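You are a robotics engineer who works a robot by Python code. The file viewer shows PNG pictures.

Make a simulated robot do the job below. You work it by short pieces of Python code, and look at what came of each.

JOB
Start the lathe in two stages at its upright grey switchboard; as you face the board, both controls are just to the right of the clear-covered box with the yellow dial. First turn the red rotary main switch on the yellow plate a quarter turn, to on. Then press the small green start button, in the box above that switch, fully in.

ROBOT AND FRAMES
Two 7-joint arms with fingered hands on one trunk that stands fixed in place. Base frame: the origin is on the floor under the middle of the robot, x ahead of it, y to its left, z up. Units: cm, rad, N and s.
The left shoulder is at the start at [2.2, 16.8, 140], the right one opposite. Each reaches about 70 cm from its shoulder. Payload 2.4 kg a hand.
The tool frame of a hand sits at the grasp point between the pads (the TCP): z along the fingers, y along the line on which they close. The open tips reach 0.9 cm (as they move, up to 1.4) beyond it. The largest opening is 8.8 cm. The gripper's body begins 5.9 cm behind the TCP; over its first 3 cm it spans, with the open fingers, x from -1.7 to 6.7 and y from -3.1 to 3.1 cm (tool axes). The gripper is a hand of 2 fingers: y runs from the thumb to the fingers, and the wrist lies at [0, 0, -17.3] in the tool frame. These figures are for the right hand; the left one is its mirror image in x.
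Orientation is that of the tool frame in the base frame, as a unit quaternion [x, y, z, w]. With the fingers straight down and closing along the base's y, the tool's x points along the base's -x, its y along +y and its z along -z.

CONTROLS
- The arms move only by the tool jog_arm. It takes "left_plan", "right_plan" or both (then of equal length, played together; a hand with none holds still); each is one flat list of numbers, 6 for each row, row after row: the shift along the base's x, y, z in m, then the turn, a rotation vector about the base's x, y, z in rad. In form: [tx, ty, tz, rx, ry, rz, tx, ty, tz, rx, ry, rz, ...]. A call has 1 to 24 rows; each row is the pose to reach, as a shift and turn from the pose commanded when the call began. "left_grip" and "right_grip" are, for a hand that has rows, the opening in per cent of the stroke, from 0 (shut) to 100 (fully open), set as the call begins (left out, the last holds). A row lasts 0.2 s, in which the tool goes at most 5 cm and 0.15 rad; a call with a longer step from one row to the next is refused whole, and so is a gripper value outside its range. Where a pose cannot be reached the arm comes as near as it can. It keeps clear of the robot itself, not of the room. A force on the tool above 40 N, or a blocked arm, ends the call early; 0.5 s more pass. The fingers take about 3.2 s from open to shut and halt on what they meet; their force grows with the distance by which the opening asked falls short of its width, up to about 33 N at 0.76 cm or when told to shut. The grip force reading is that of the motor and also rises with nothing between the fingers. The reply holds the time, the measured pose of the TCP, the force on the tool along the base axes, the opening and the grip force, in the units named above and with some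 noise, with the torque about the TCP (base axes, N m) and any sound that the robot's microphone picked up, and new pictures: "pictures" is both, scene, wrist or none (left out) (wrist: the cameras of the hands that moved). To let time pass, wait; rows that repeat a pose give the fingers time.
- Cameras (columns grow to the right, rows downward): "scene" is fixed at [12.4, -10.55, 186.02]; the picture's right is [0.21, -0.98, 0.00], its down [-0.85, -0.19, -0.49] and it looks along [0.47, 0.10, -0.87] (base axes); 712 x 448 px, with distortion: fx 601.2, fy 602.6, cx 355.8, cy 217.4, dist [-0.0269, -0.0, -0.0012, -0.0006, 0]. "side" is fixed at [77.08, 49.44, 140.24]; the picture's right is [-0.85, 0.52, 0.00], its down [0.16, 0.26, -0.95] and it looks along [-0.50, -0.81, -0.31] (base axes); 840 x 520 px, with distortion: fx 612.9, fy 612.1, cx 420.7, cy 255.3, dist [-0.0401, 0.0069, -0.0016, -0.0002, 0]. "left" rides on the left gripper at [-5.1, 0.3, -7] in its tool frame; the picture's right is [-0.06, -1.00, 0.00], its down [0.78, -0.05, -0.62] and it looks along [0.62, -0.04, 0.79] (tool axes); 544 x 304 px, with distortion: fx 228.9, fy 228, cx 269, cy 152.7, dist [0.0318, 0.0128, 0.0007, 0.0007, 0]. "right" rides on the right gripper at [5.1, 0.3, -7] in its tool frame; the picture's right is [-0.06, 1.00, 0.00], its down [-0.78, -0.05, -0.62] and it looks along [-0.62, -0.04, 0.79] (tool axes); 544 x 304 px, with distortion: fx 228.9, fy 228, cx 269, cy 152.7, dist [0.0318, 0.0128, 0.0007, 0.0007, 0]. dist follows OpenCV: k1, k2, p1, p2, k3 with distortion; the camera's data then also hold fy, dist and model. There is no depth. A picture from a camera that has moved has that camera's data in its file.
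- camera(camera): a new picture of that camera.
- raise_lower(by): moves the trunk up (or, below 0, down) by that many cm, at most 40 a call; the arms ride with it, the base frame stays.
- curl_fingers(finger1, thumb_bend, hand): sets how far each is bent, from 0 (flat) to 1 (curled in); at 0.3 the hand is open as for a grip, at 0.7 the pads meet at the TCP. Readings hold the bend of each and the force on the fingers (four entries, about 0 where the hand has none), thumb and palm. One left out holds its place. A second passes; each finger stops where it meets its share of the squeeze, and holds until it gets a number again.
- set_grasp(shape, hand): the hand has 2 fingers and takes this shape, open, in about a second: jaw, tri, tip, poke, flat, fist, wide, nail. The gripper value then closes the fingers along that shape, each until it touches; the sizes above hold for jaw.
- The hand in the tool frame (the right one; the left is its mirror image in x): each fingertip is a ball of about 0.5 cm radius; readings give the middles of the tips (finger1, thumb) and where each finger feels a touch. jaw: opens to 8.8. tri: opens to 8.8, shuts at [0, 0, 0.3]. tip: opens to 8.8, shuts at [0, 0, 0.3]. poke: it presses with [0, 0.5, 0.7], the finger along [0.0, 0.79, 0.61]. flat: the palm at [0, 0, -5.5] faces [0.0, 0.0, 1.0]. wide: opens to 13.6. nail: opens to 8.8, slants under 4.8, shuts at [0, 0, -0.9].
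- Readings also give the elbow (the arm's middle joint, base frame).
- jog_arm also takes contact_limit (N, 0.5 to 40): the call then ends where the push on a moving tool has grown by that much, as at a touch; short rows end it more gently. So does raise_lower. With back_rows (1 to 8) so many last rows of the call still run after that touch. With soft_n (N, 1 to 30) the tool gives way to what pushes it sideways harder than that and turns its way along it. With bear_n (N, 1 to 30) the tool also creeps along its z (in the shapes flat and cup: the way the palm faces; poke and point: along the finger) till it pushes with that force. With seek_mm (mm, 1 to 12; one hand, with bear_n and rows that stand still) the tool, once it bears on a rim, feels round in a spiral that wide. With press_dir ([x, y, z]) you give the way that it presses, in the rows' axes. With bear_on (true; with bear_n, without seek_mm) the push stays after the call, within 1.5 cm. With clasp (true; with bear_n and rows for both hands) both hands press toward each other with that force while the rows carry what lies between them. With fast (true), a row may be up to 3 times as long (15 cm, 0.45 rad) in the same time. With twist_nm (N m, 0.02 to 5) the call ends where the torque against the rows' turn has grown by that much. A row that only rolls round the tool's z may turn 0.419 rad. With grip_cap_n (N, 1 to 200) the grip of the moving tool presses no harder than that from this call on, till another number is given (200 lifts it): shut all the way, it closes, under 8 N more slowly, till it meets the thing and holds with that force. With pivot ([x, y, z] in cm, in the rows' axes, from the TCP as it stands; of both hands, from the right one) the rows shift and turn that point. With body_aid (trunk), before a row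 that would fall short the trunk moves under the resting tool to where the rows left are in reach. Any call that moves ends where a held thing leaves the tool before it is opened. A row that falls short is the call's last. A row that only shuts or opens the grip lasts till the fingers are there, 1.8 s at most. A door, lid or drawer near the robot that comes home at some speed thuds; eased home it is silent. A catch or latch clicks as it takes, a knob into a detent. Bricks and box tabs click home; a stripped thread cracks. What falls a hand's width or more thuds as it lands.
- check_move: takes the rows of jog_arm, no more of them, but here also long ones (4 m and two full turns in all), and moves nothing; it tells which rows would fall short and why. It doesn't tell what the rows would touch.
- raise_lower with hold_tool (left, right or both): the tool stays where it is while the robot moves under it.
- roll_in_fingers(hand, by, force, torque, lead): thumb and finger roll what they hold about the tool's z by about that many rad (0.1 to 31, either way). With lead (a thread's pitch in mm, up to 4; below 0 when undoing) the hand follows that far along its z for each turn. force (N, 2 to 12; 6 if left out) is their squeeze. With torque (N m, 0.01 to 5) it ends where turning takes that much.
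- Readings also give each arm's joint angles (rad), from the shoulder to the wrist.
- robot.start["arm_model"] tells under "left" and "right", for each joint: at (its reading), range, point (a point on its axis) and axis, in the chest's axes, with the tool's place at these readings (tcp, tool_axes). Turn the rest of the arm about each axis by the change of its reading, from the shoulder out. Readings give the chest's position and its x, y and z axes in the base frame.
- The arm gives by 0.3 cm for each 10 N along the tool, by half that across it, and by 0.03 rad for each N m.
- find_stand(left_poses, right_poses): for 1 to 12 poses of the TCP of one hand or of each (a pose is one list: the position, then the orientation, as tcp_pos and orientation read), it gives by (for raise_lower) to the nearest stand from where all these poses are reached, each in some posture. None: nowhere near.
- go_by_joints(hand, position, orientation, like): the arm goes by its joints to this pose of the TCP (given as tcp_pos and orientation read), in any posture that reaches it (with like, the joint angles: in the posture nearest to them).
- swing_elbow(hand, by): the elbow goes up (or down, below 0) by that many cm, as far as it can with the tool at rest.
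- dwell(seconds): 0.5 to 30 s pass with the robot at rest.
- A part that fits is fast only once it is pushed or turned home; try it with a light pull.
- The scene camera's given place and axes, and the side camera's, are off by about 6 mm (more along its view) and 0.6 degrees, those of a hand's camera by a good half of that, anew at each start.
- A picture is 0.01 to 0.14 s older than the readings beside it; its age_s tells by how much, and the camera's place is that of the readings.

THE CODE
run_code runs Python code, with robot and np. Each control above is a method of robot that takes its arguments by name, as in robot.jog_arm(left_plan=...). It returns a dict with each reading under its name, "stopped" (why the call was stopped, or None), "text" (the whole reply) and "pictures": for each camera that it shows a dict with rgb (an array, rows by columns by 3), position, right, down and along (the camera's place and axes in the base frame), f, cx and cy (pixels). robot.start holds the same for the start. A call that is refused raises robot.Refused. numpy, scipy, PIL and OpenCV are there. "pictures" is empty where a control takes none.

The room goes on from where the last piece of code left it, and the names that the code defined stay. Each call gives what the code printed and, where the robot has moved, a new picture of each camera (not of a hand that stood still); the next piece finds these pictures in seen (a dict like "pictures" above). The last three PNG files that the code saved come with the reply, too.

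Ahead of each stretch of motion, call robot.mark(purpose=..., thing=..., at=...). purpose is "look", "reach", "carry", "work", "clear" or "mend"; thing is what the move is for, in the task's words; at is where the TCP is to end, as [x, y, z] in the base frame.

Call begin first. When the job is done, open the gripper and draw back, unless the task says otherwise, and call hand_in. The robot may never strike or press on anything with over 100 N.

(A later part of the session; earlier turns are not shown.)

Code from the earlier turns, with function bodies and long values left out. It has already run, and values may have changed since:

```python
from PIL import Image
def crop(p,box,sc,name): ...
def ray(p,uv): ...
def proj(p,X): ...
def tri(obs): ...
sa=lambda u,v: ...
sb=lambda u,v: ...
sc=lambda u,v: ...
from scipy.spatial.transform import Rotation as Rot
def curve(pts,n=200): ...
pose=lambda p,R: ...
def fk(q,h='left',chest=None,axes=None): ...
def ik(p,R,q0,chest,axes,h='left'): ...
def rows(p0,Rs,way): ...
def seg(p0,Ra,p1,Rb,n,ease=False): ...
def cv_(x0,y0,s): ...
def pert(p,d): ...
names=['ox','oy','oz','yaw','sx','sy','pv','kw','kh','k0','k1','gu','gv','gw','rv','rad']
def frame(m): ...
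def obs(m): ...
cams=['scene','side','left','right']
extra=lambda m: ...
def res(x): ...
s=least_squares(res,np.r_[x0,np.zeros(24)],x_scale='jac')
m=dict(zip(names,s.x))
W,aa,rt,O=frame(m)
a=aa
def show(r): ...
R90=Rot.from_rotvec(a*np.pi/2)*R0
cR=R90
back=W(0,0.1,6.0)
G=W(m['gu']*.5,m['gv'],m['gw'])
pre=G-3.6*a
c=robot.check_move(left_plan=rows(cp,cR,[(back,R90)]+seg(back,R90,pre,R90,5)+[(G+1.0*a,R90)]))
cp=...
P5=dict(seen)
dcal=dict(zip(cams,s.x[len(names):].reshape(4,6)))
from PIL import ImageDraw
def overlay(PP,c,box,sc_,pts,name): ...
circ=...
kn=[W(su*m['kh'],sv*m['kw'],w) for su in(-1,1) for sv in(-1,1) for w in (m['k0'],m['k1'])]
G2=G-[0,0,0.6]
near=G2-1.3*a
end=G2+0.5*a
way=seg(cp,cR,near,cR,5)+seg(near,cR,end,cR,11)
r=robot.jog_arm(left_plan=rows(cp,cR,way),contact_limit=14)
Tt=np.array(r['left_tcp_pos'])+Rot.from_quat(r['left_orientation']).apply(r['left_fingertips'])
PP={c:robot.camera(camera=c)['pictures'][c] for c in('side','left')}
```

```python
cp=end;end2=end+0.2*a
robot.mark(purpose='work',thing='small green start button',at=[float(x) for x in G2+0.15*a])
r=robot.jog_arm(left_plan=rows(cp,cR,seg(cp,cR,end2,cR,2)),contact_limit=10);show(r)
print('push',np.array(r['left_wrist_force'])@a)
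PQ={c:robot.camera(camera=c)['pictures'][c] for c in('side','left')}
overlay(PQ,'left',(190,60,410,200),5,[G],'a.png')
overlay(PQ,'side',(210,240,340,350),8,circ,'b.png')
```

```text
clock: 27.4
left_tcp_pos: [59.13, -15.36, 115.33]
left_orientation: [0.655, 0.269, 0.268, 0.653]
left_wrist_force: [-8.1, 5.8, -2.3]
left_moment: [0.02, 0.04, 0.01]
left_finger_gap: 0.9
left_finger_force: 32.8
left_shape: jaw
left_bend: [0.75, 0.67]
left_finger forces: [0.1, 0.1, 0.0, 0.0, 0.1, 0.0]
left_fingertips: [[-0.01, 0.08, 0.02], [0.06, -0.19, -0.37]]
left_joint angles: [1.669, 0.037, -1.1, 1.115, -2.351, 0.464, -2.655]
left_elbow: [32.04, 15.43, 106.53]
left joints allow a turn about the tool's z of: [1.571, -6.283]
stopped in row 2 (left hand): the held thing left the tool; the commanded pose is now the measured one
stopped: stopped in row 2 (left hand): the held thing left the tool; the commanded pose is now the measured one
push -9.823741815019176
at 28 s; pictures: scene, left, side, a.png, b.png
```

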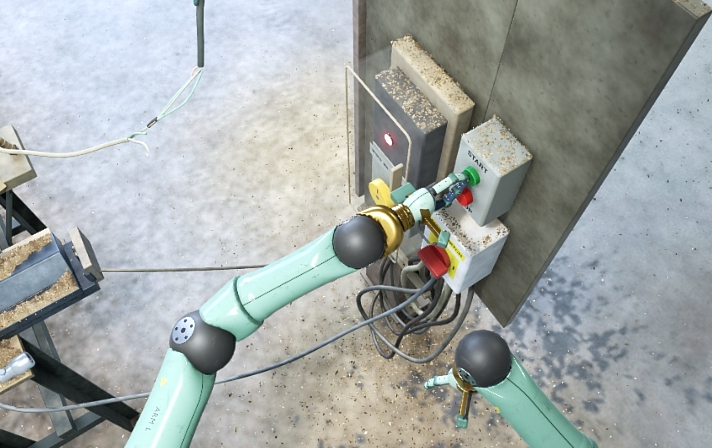

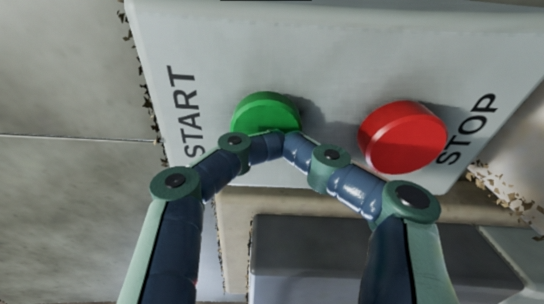

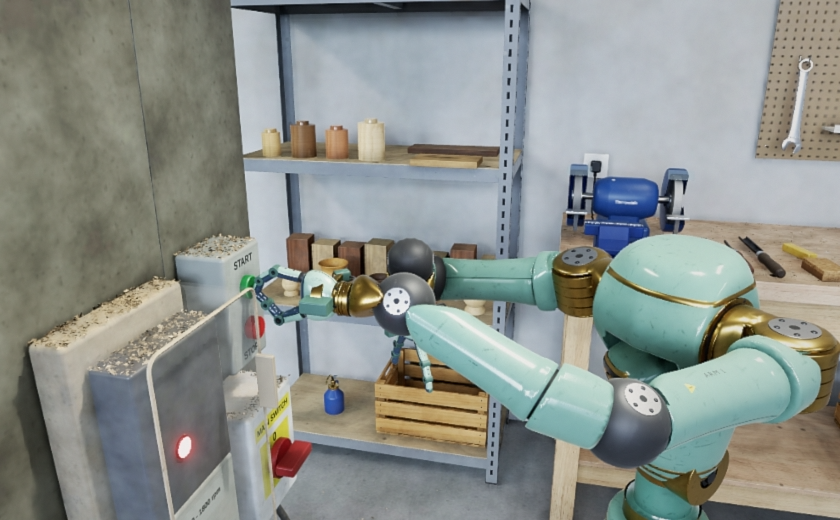

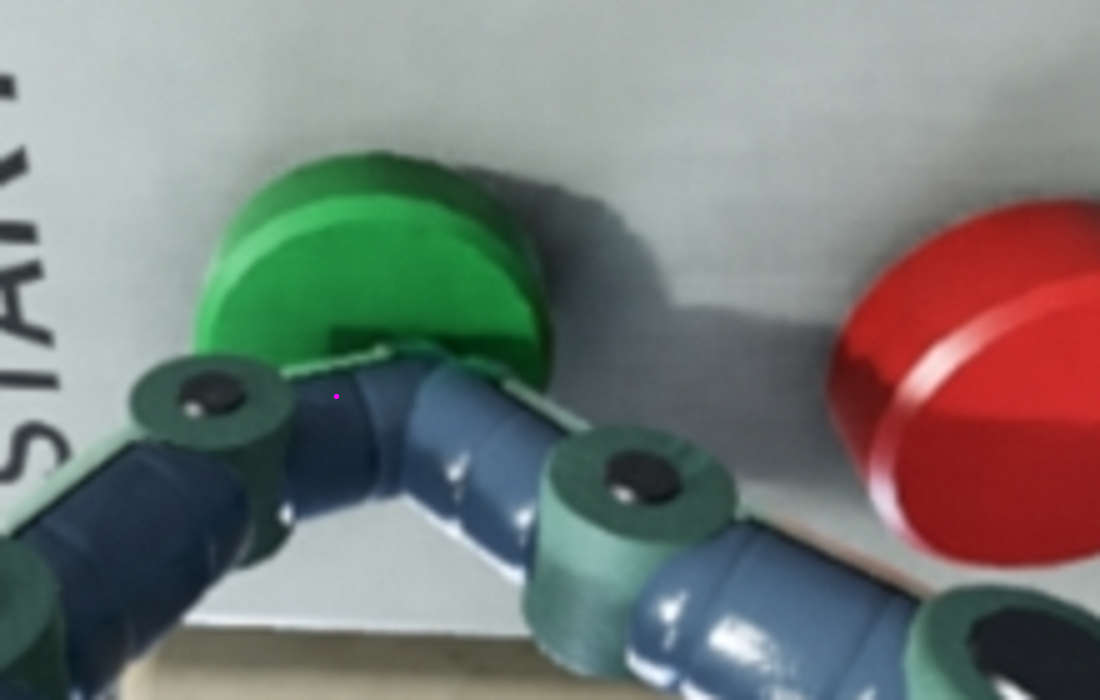

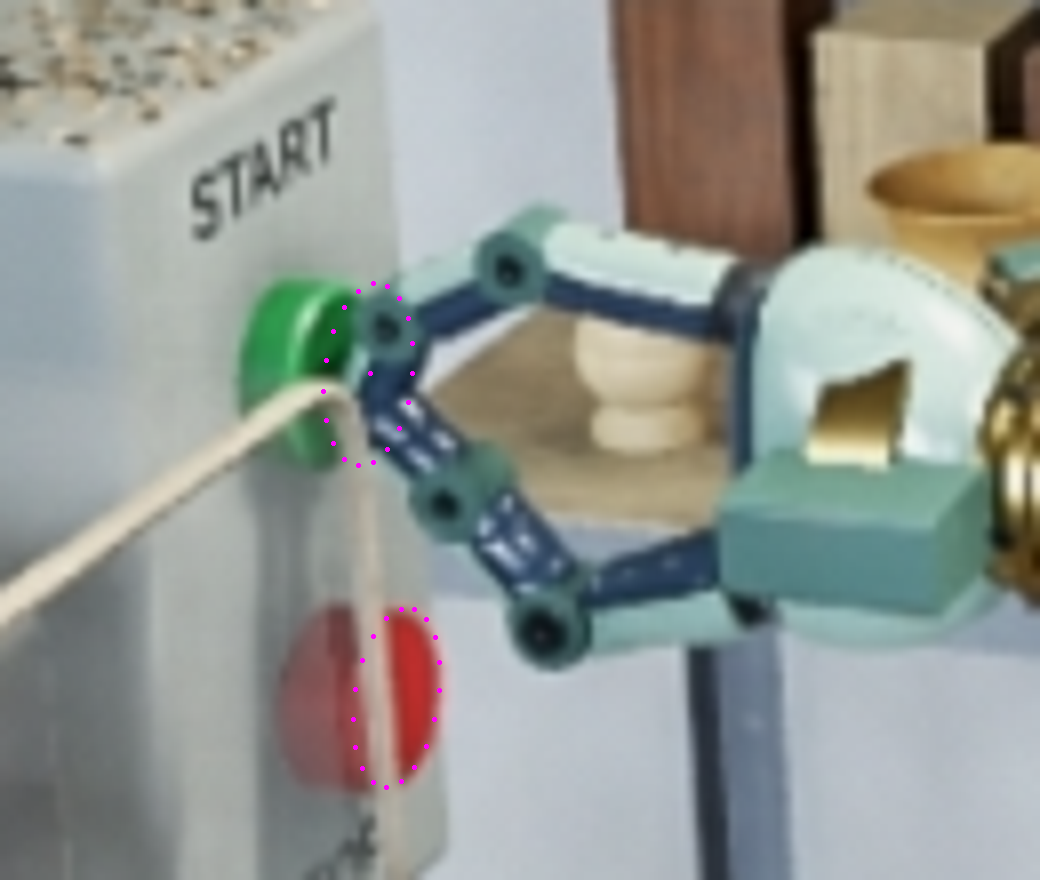

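```python
cp=np.array(r['left_tcp_pos']);cR=Rot.from_quat(r['left_orientation'])
out=cp-14*a
robot.mark(purpose='clear',thing='small green start button',at=[float(x) for x in out])
ds=[0.8,2,3.4,4.8,6.2,7.5,8.8,10,11,11.9,12.7,13.3,13.8,14]
r=robot.jog_arm(left_plan=rows(cp,cR,[(cp-d*a,cR) for d in ds]),left_grip=100)
if r['stopped']:
    show(r);cp=np.array(r['left_tcp_pos'])
    r=robot.jog_arm(left_plan=rows(cp,cR,seg(cp,cR,out,cR,8)))
show(r)
PE={c:robot.camera(camera=c)['pictures'][c] for c in('side','scene')}
overlay(PE,'side',(150,230,360,510),4,circ+kn,'a.png')
overlay(PE,'scene',(340,100,540,310),5,circ+kn,'b.png')
```

```text
clock: 31.9
left_tcp_pos: [49.22, -5.69, 115.55]
left_orientation: [0.655, 0.269, 0.268, 0.653]
left_wrist_force: [0.2, -0.5, 0.4]
left_moment: [-0.04, 0.01, 0.0]
left_finger_gap: 8.74
left_finger_force: 0.1
left_shape: jaw
left_bend: [0.3, 0.31]
left_finger forces: [0.0, 0.0, 0.0, 0.0, 0.0, 0.0]
left_fingertips: [[0.03, 4.96, 0.27], [-0.06, -5.09, 0.28]]
left_joint angles: [1.508, 0.473, -0.962, 1.906, -2.477, 0.782, -2.4]
left_elbow: [29.92, 27.13, 102.89]
left joints allow a turn about the tool's z of: [1.571, -6.283]
stopped: None
at 33 s; pictures: scene, left, side, a.png, b.png
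```

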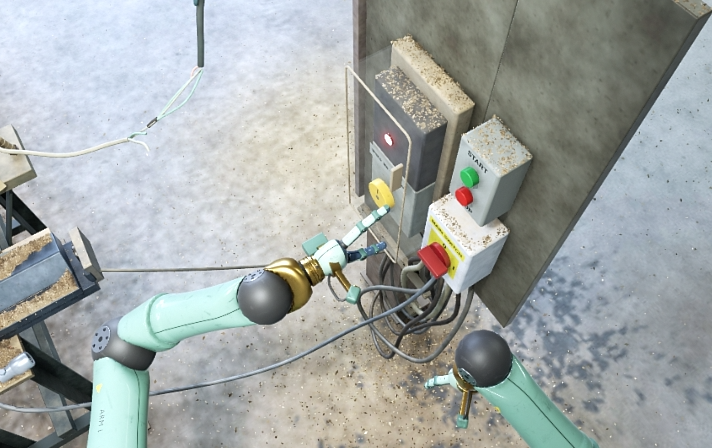

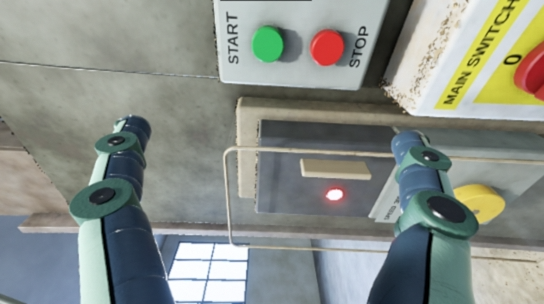

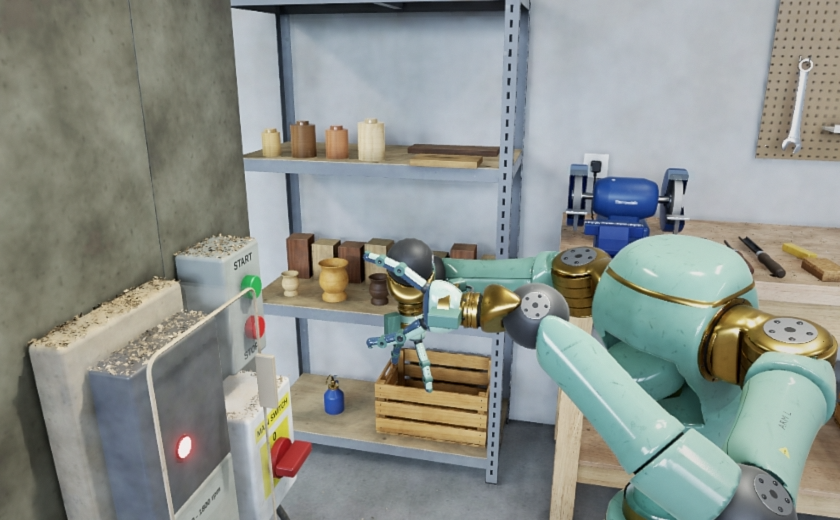

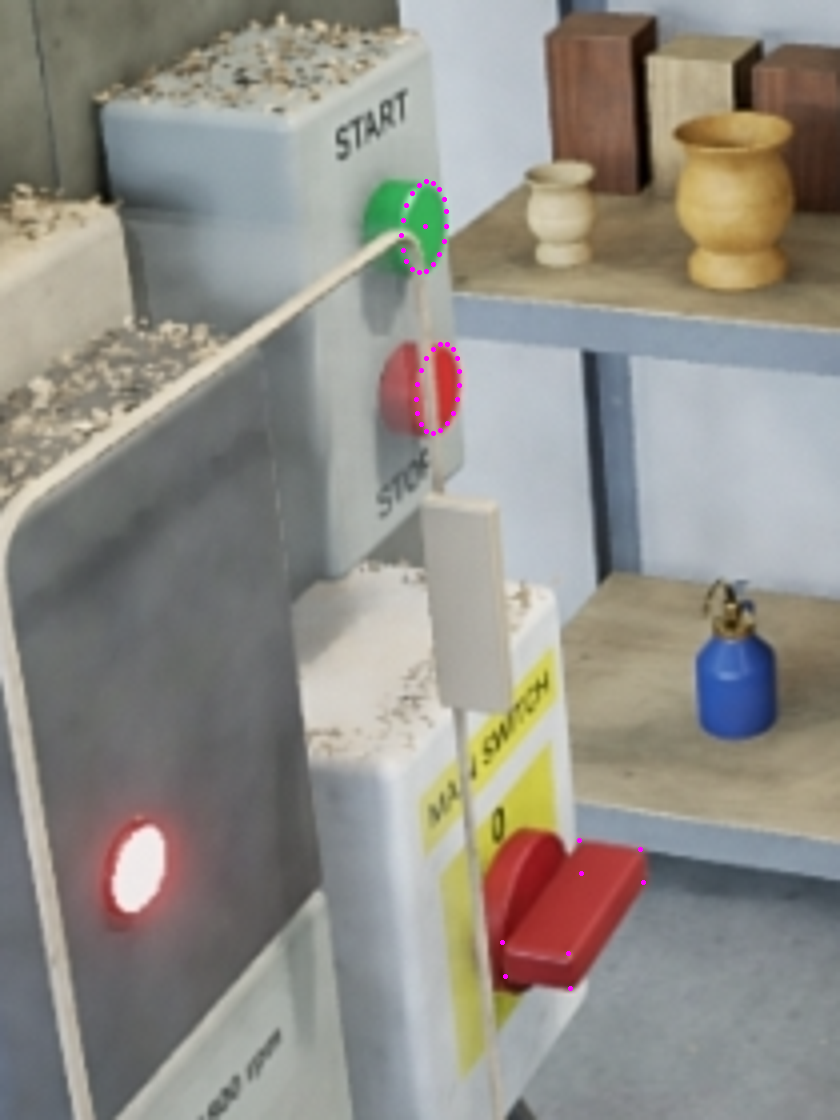

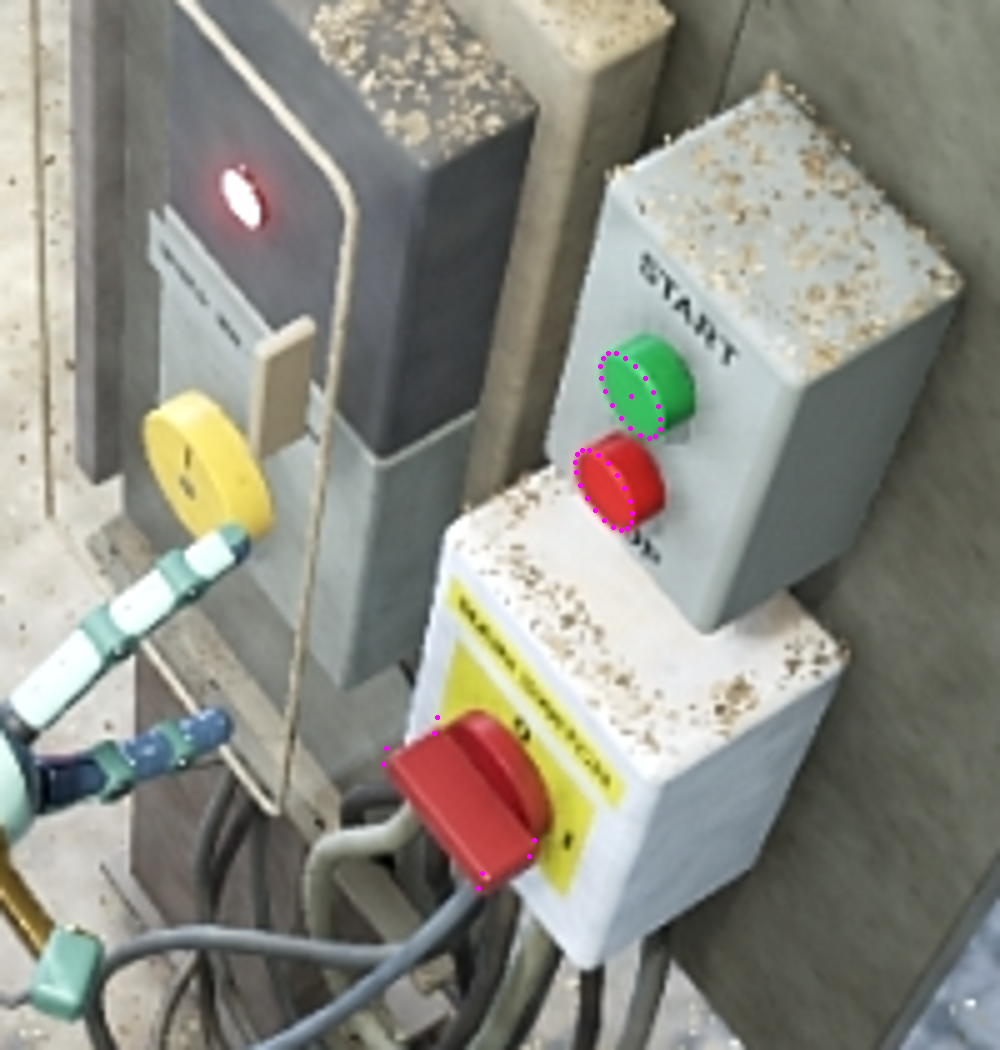

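Request:
hand_in()

```text
Handed in.
```

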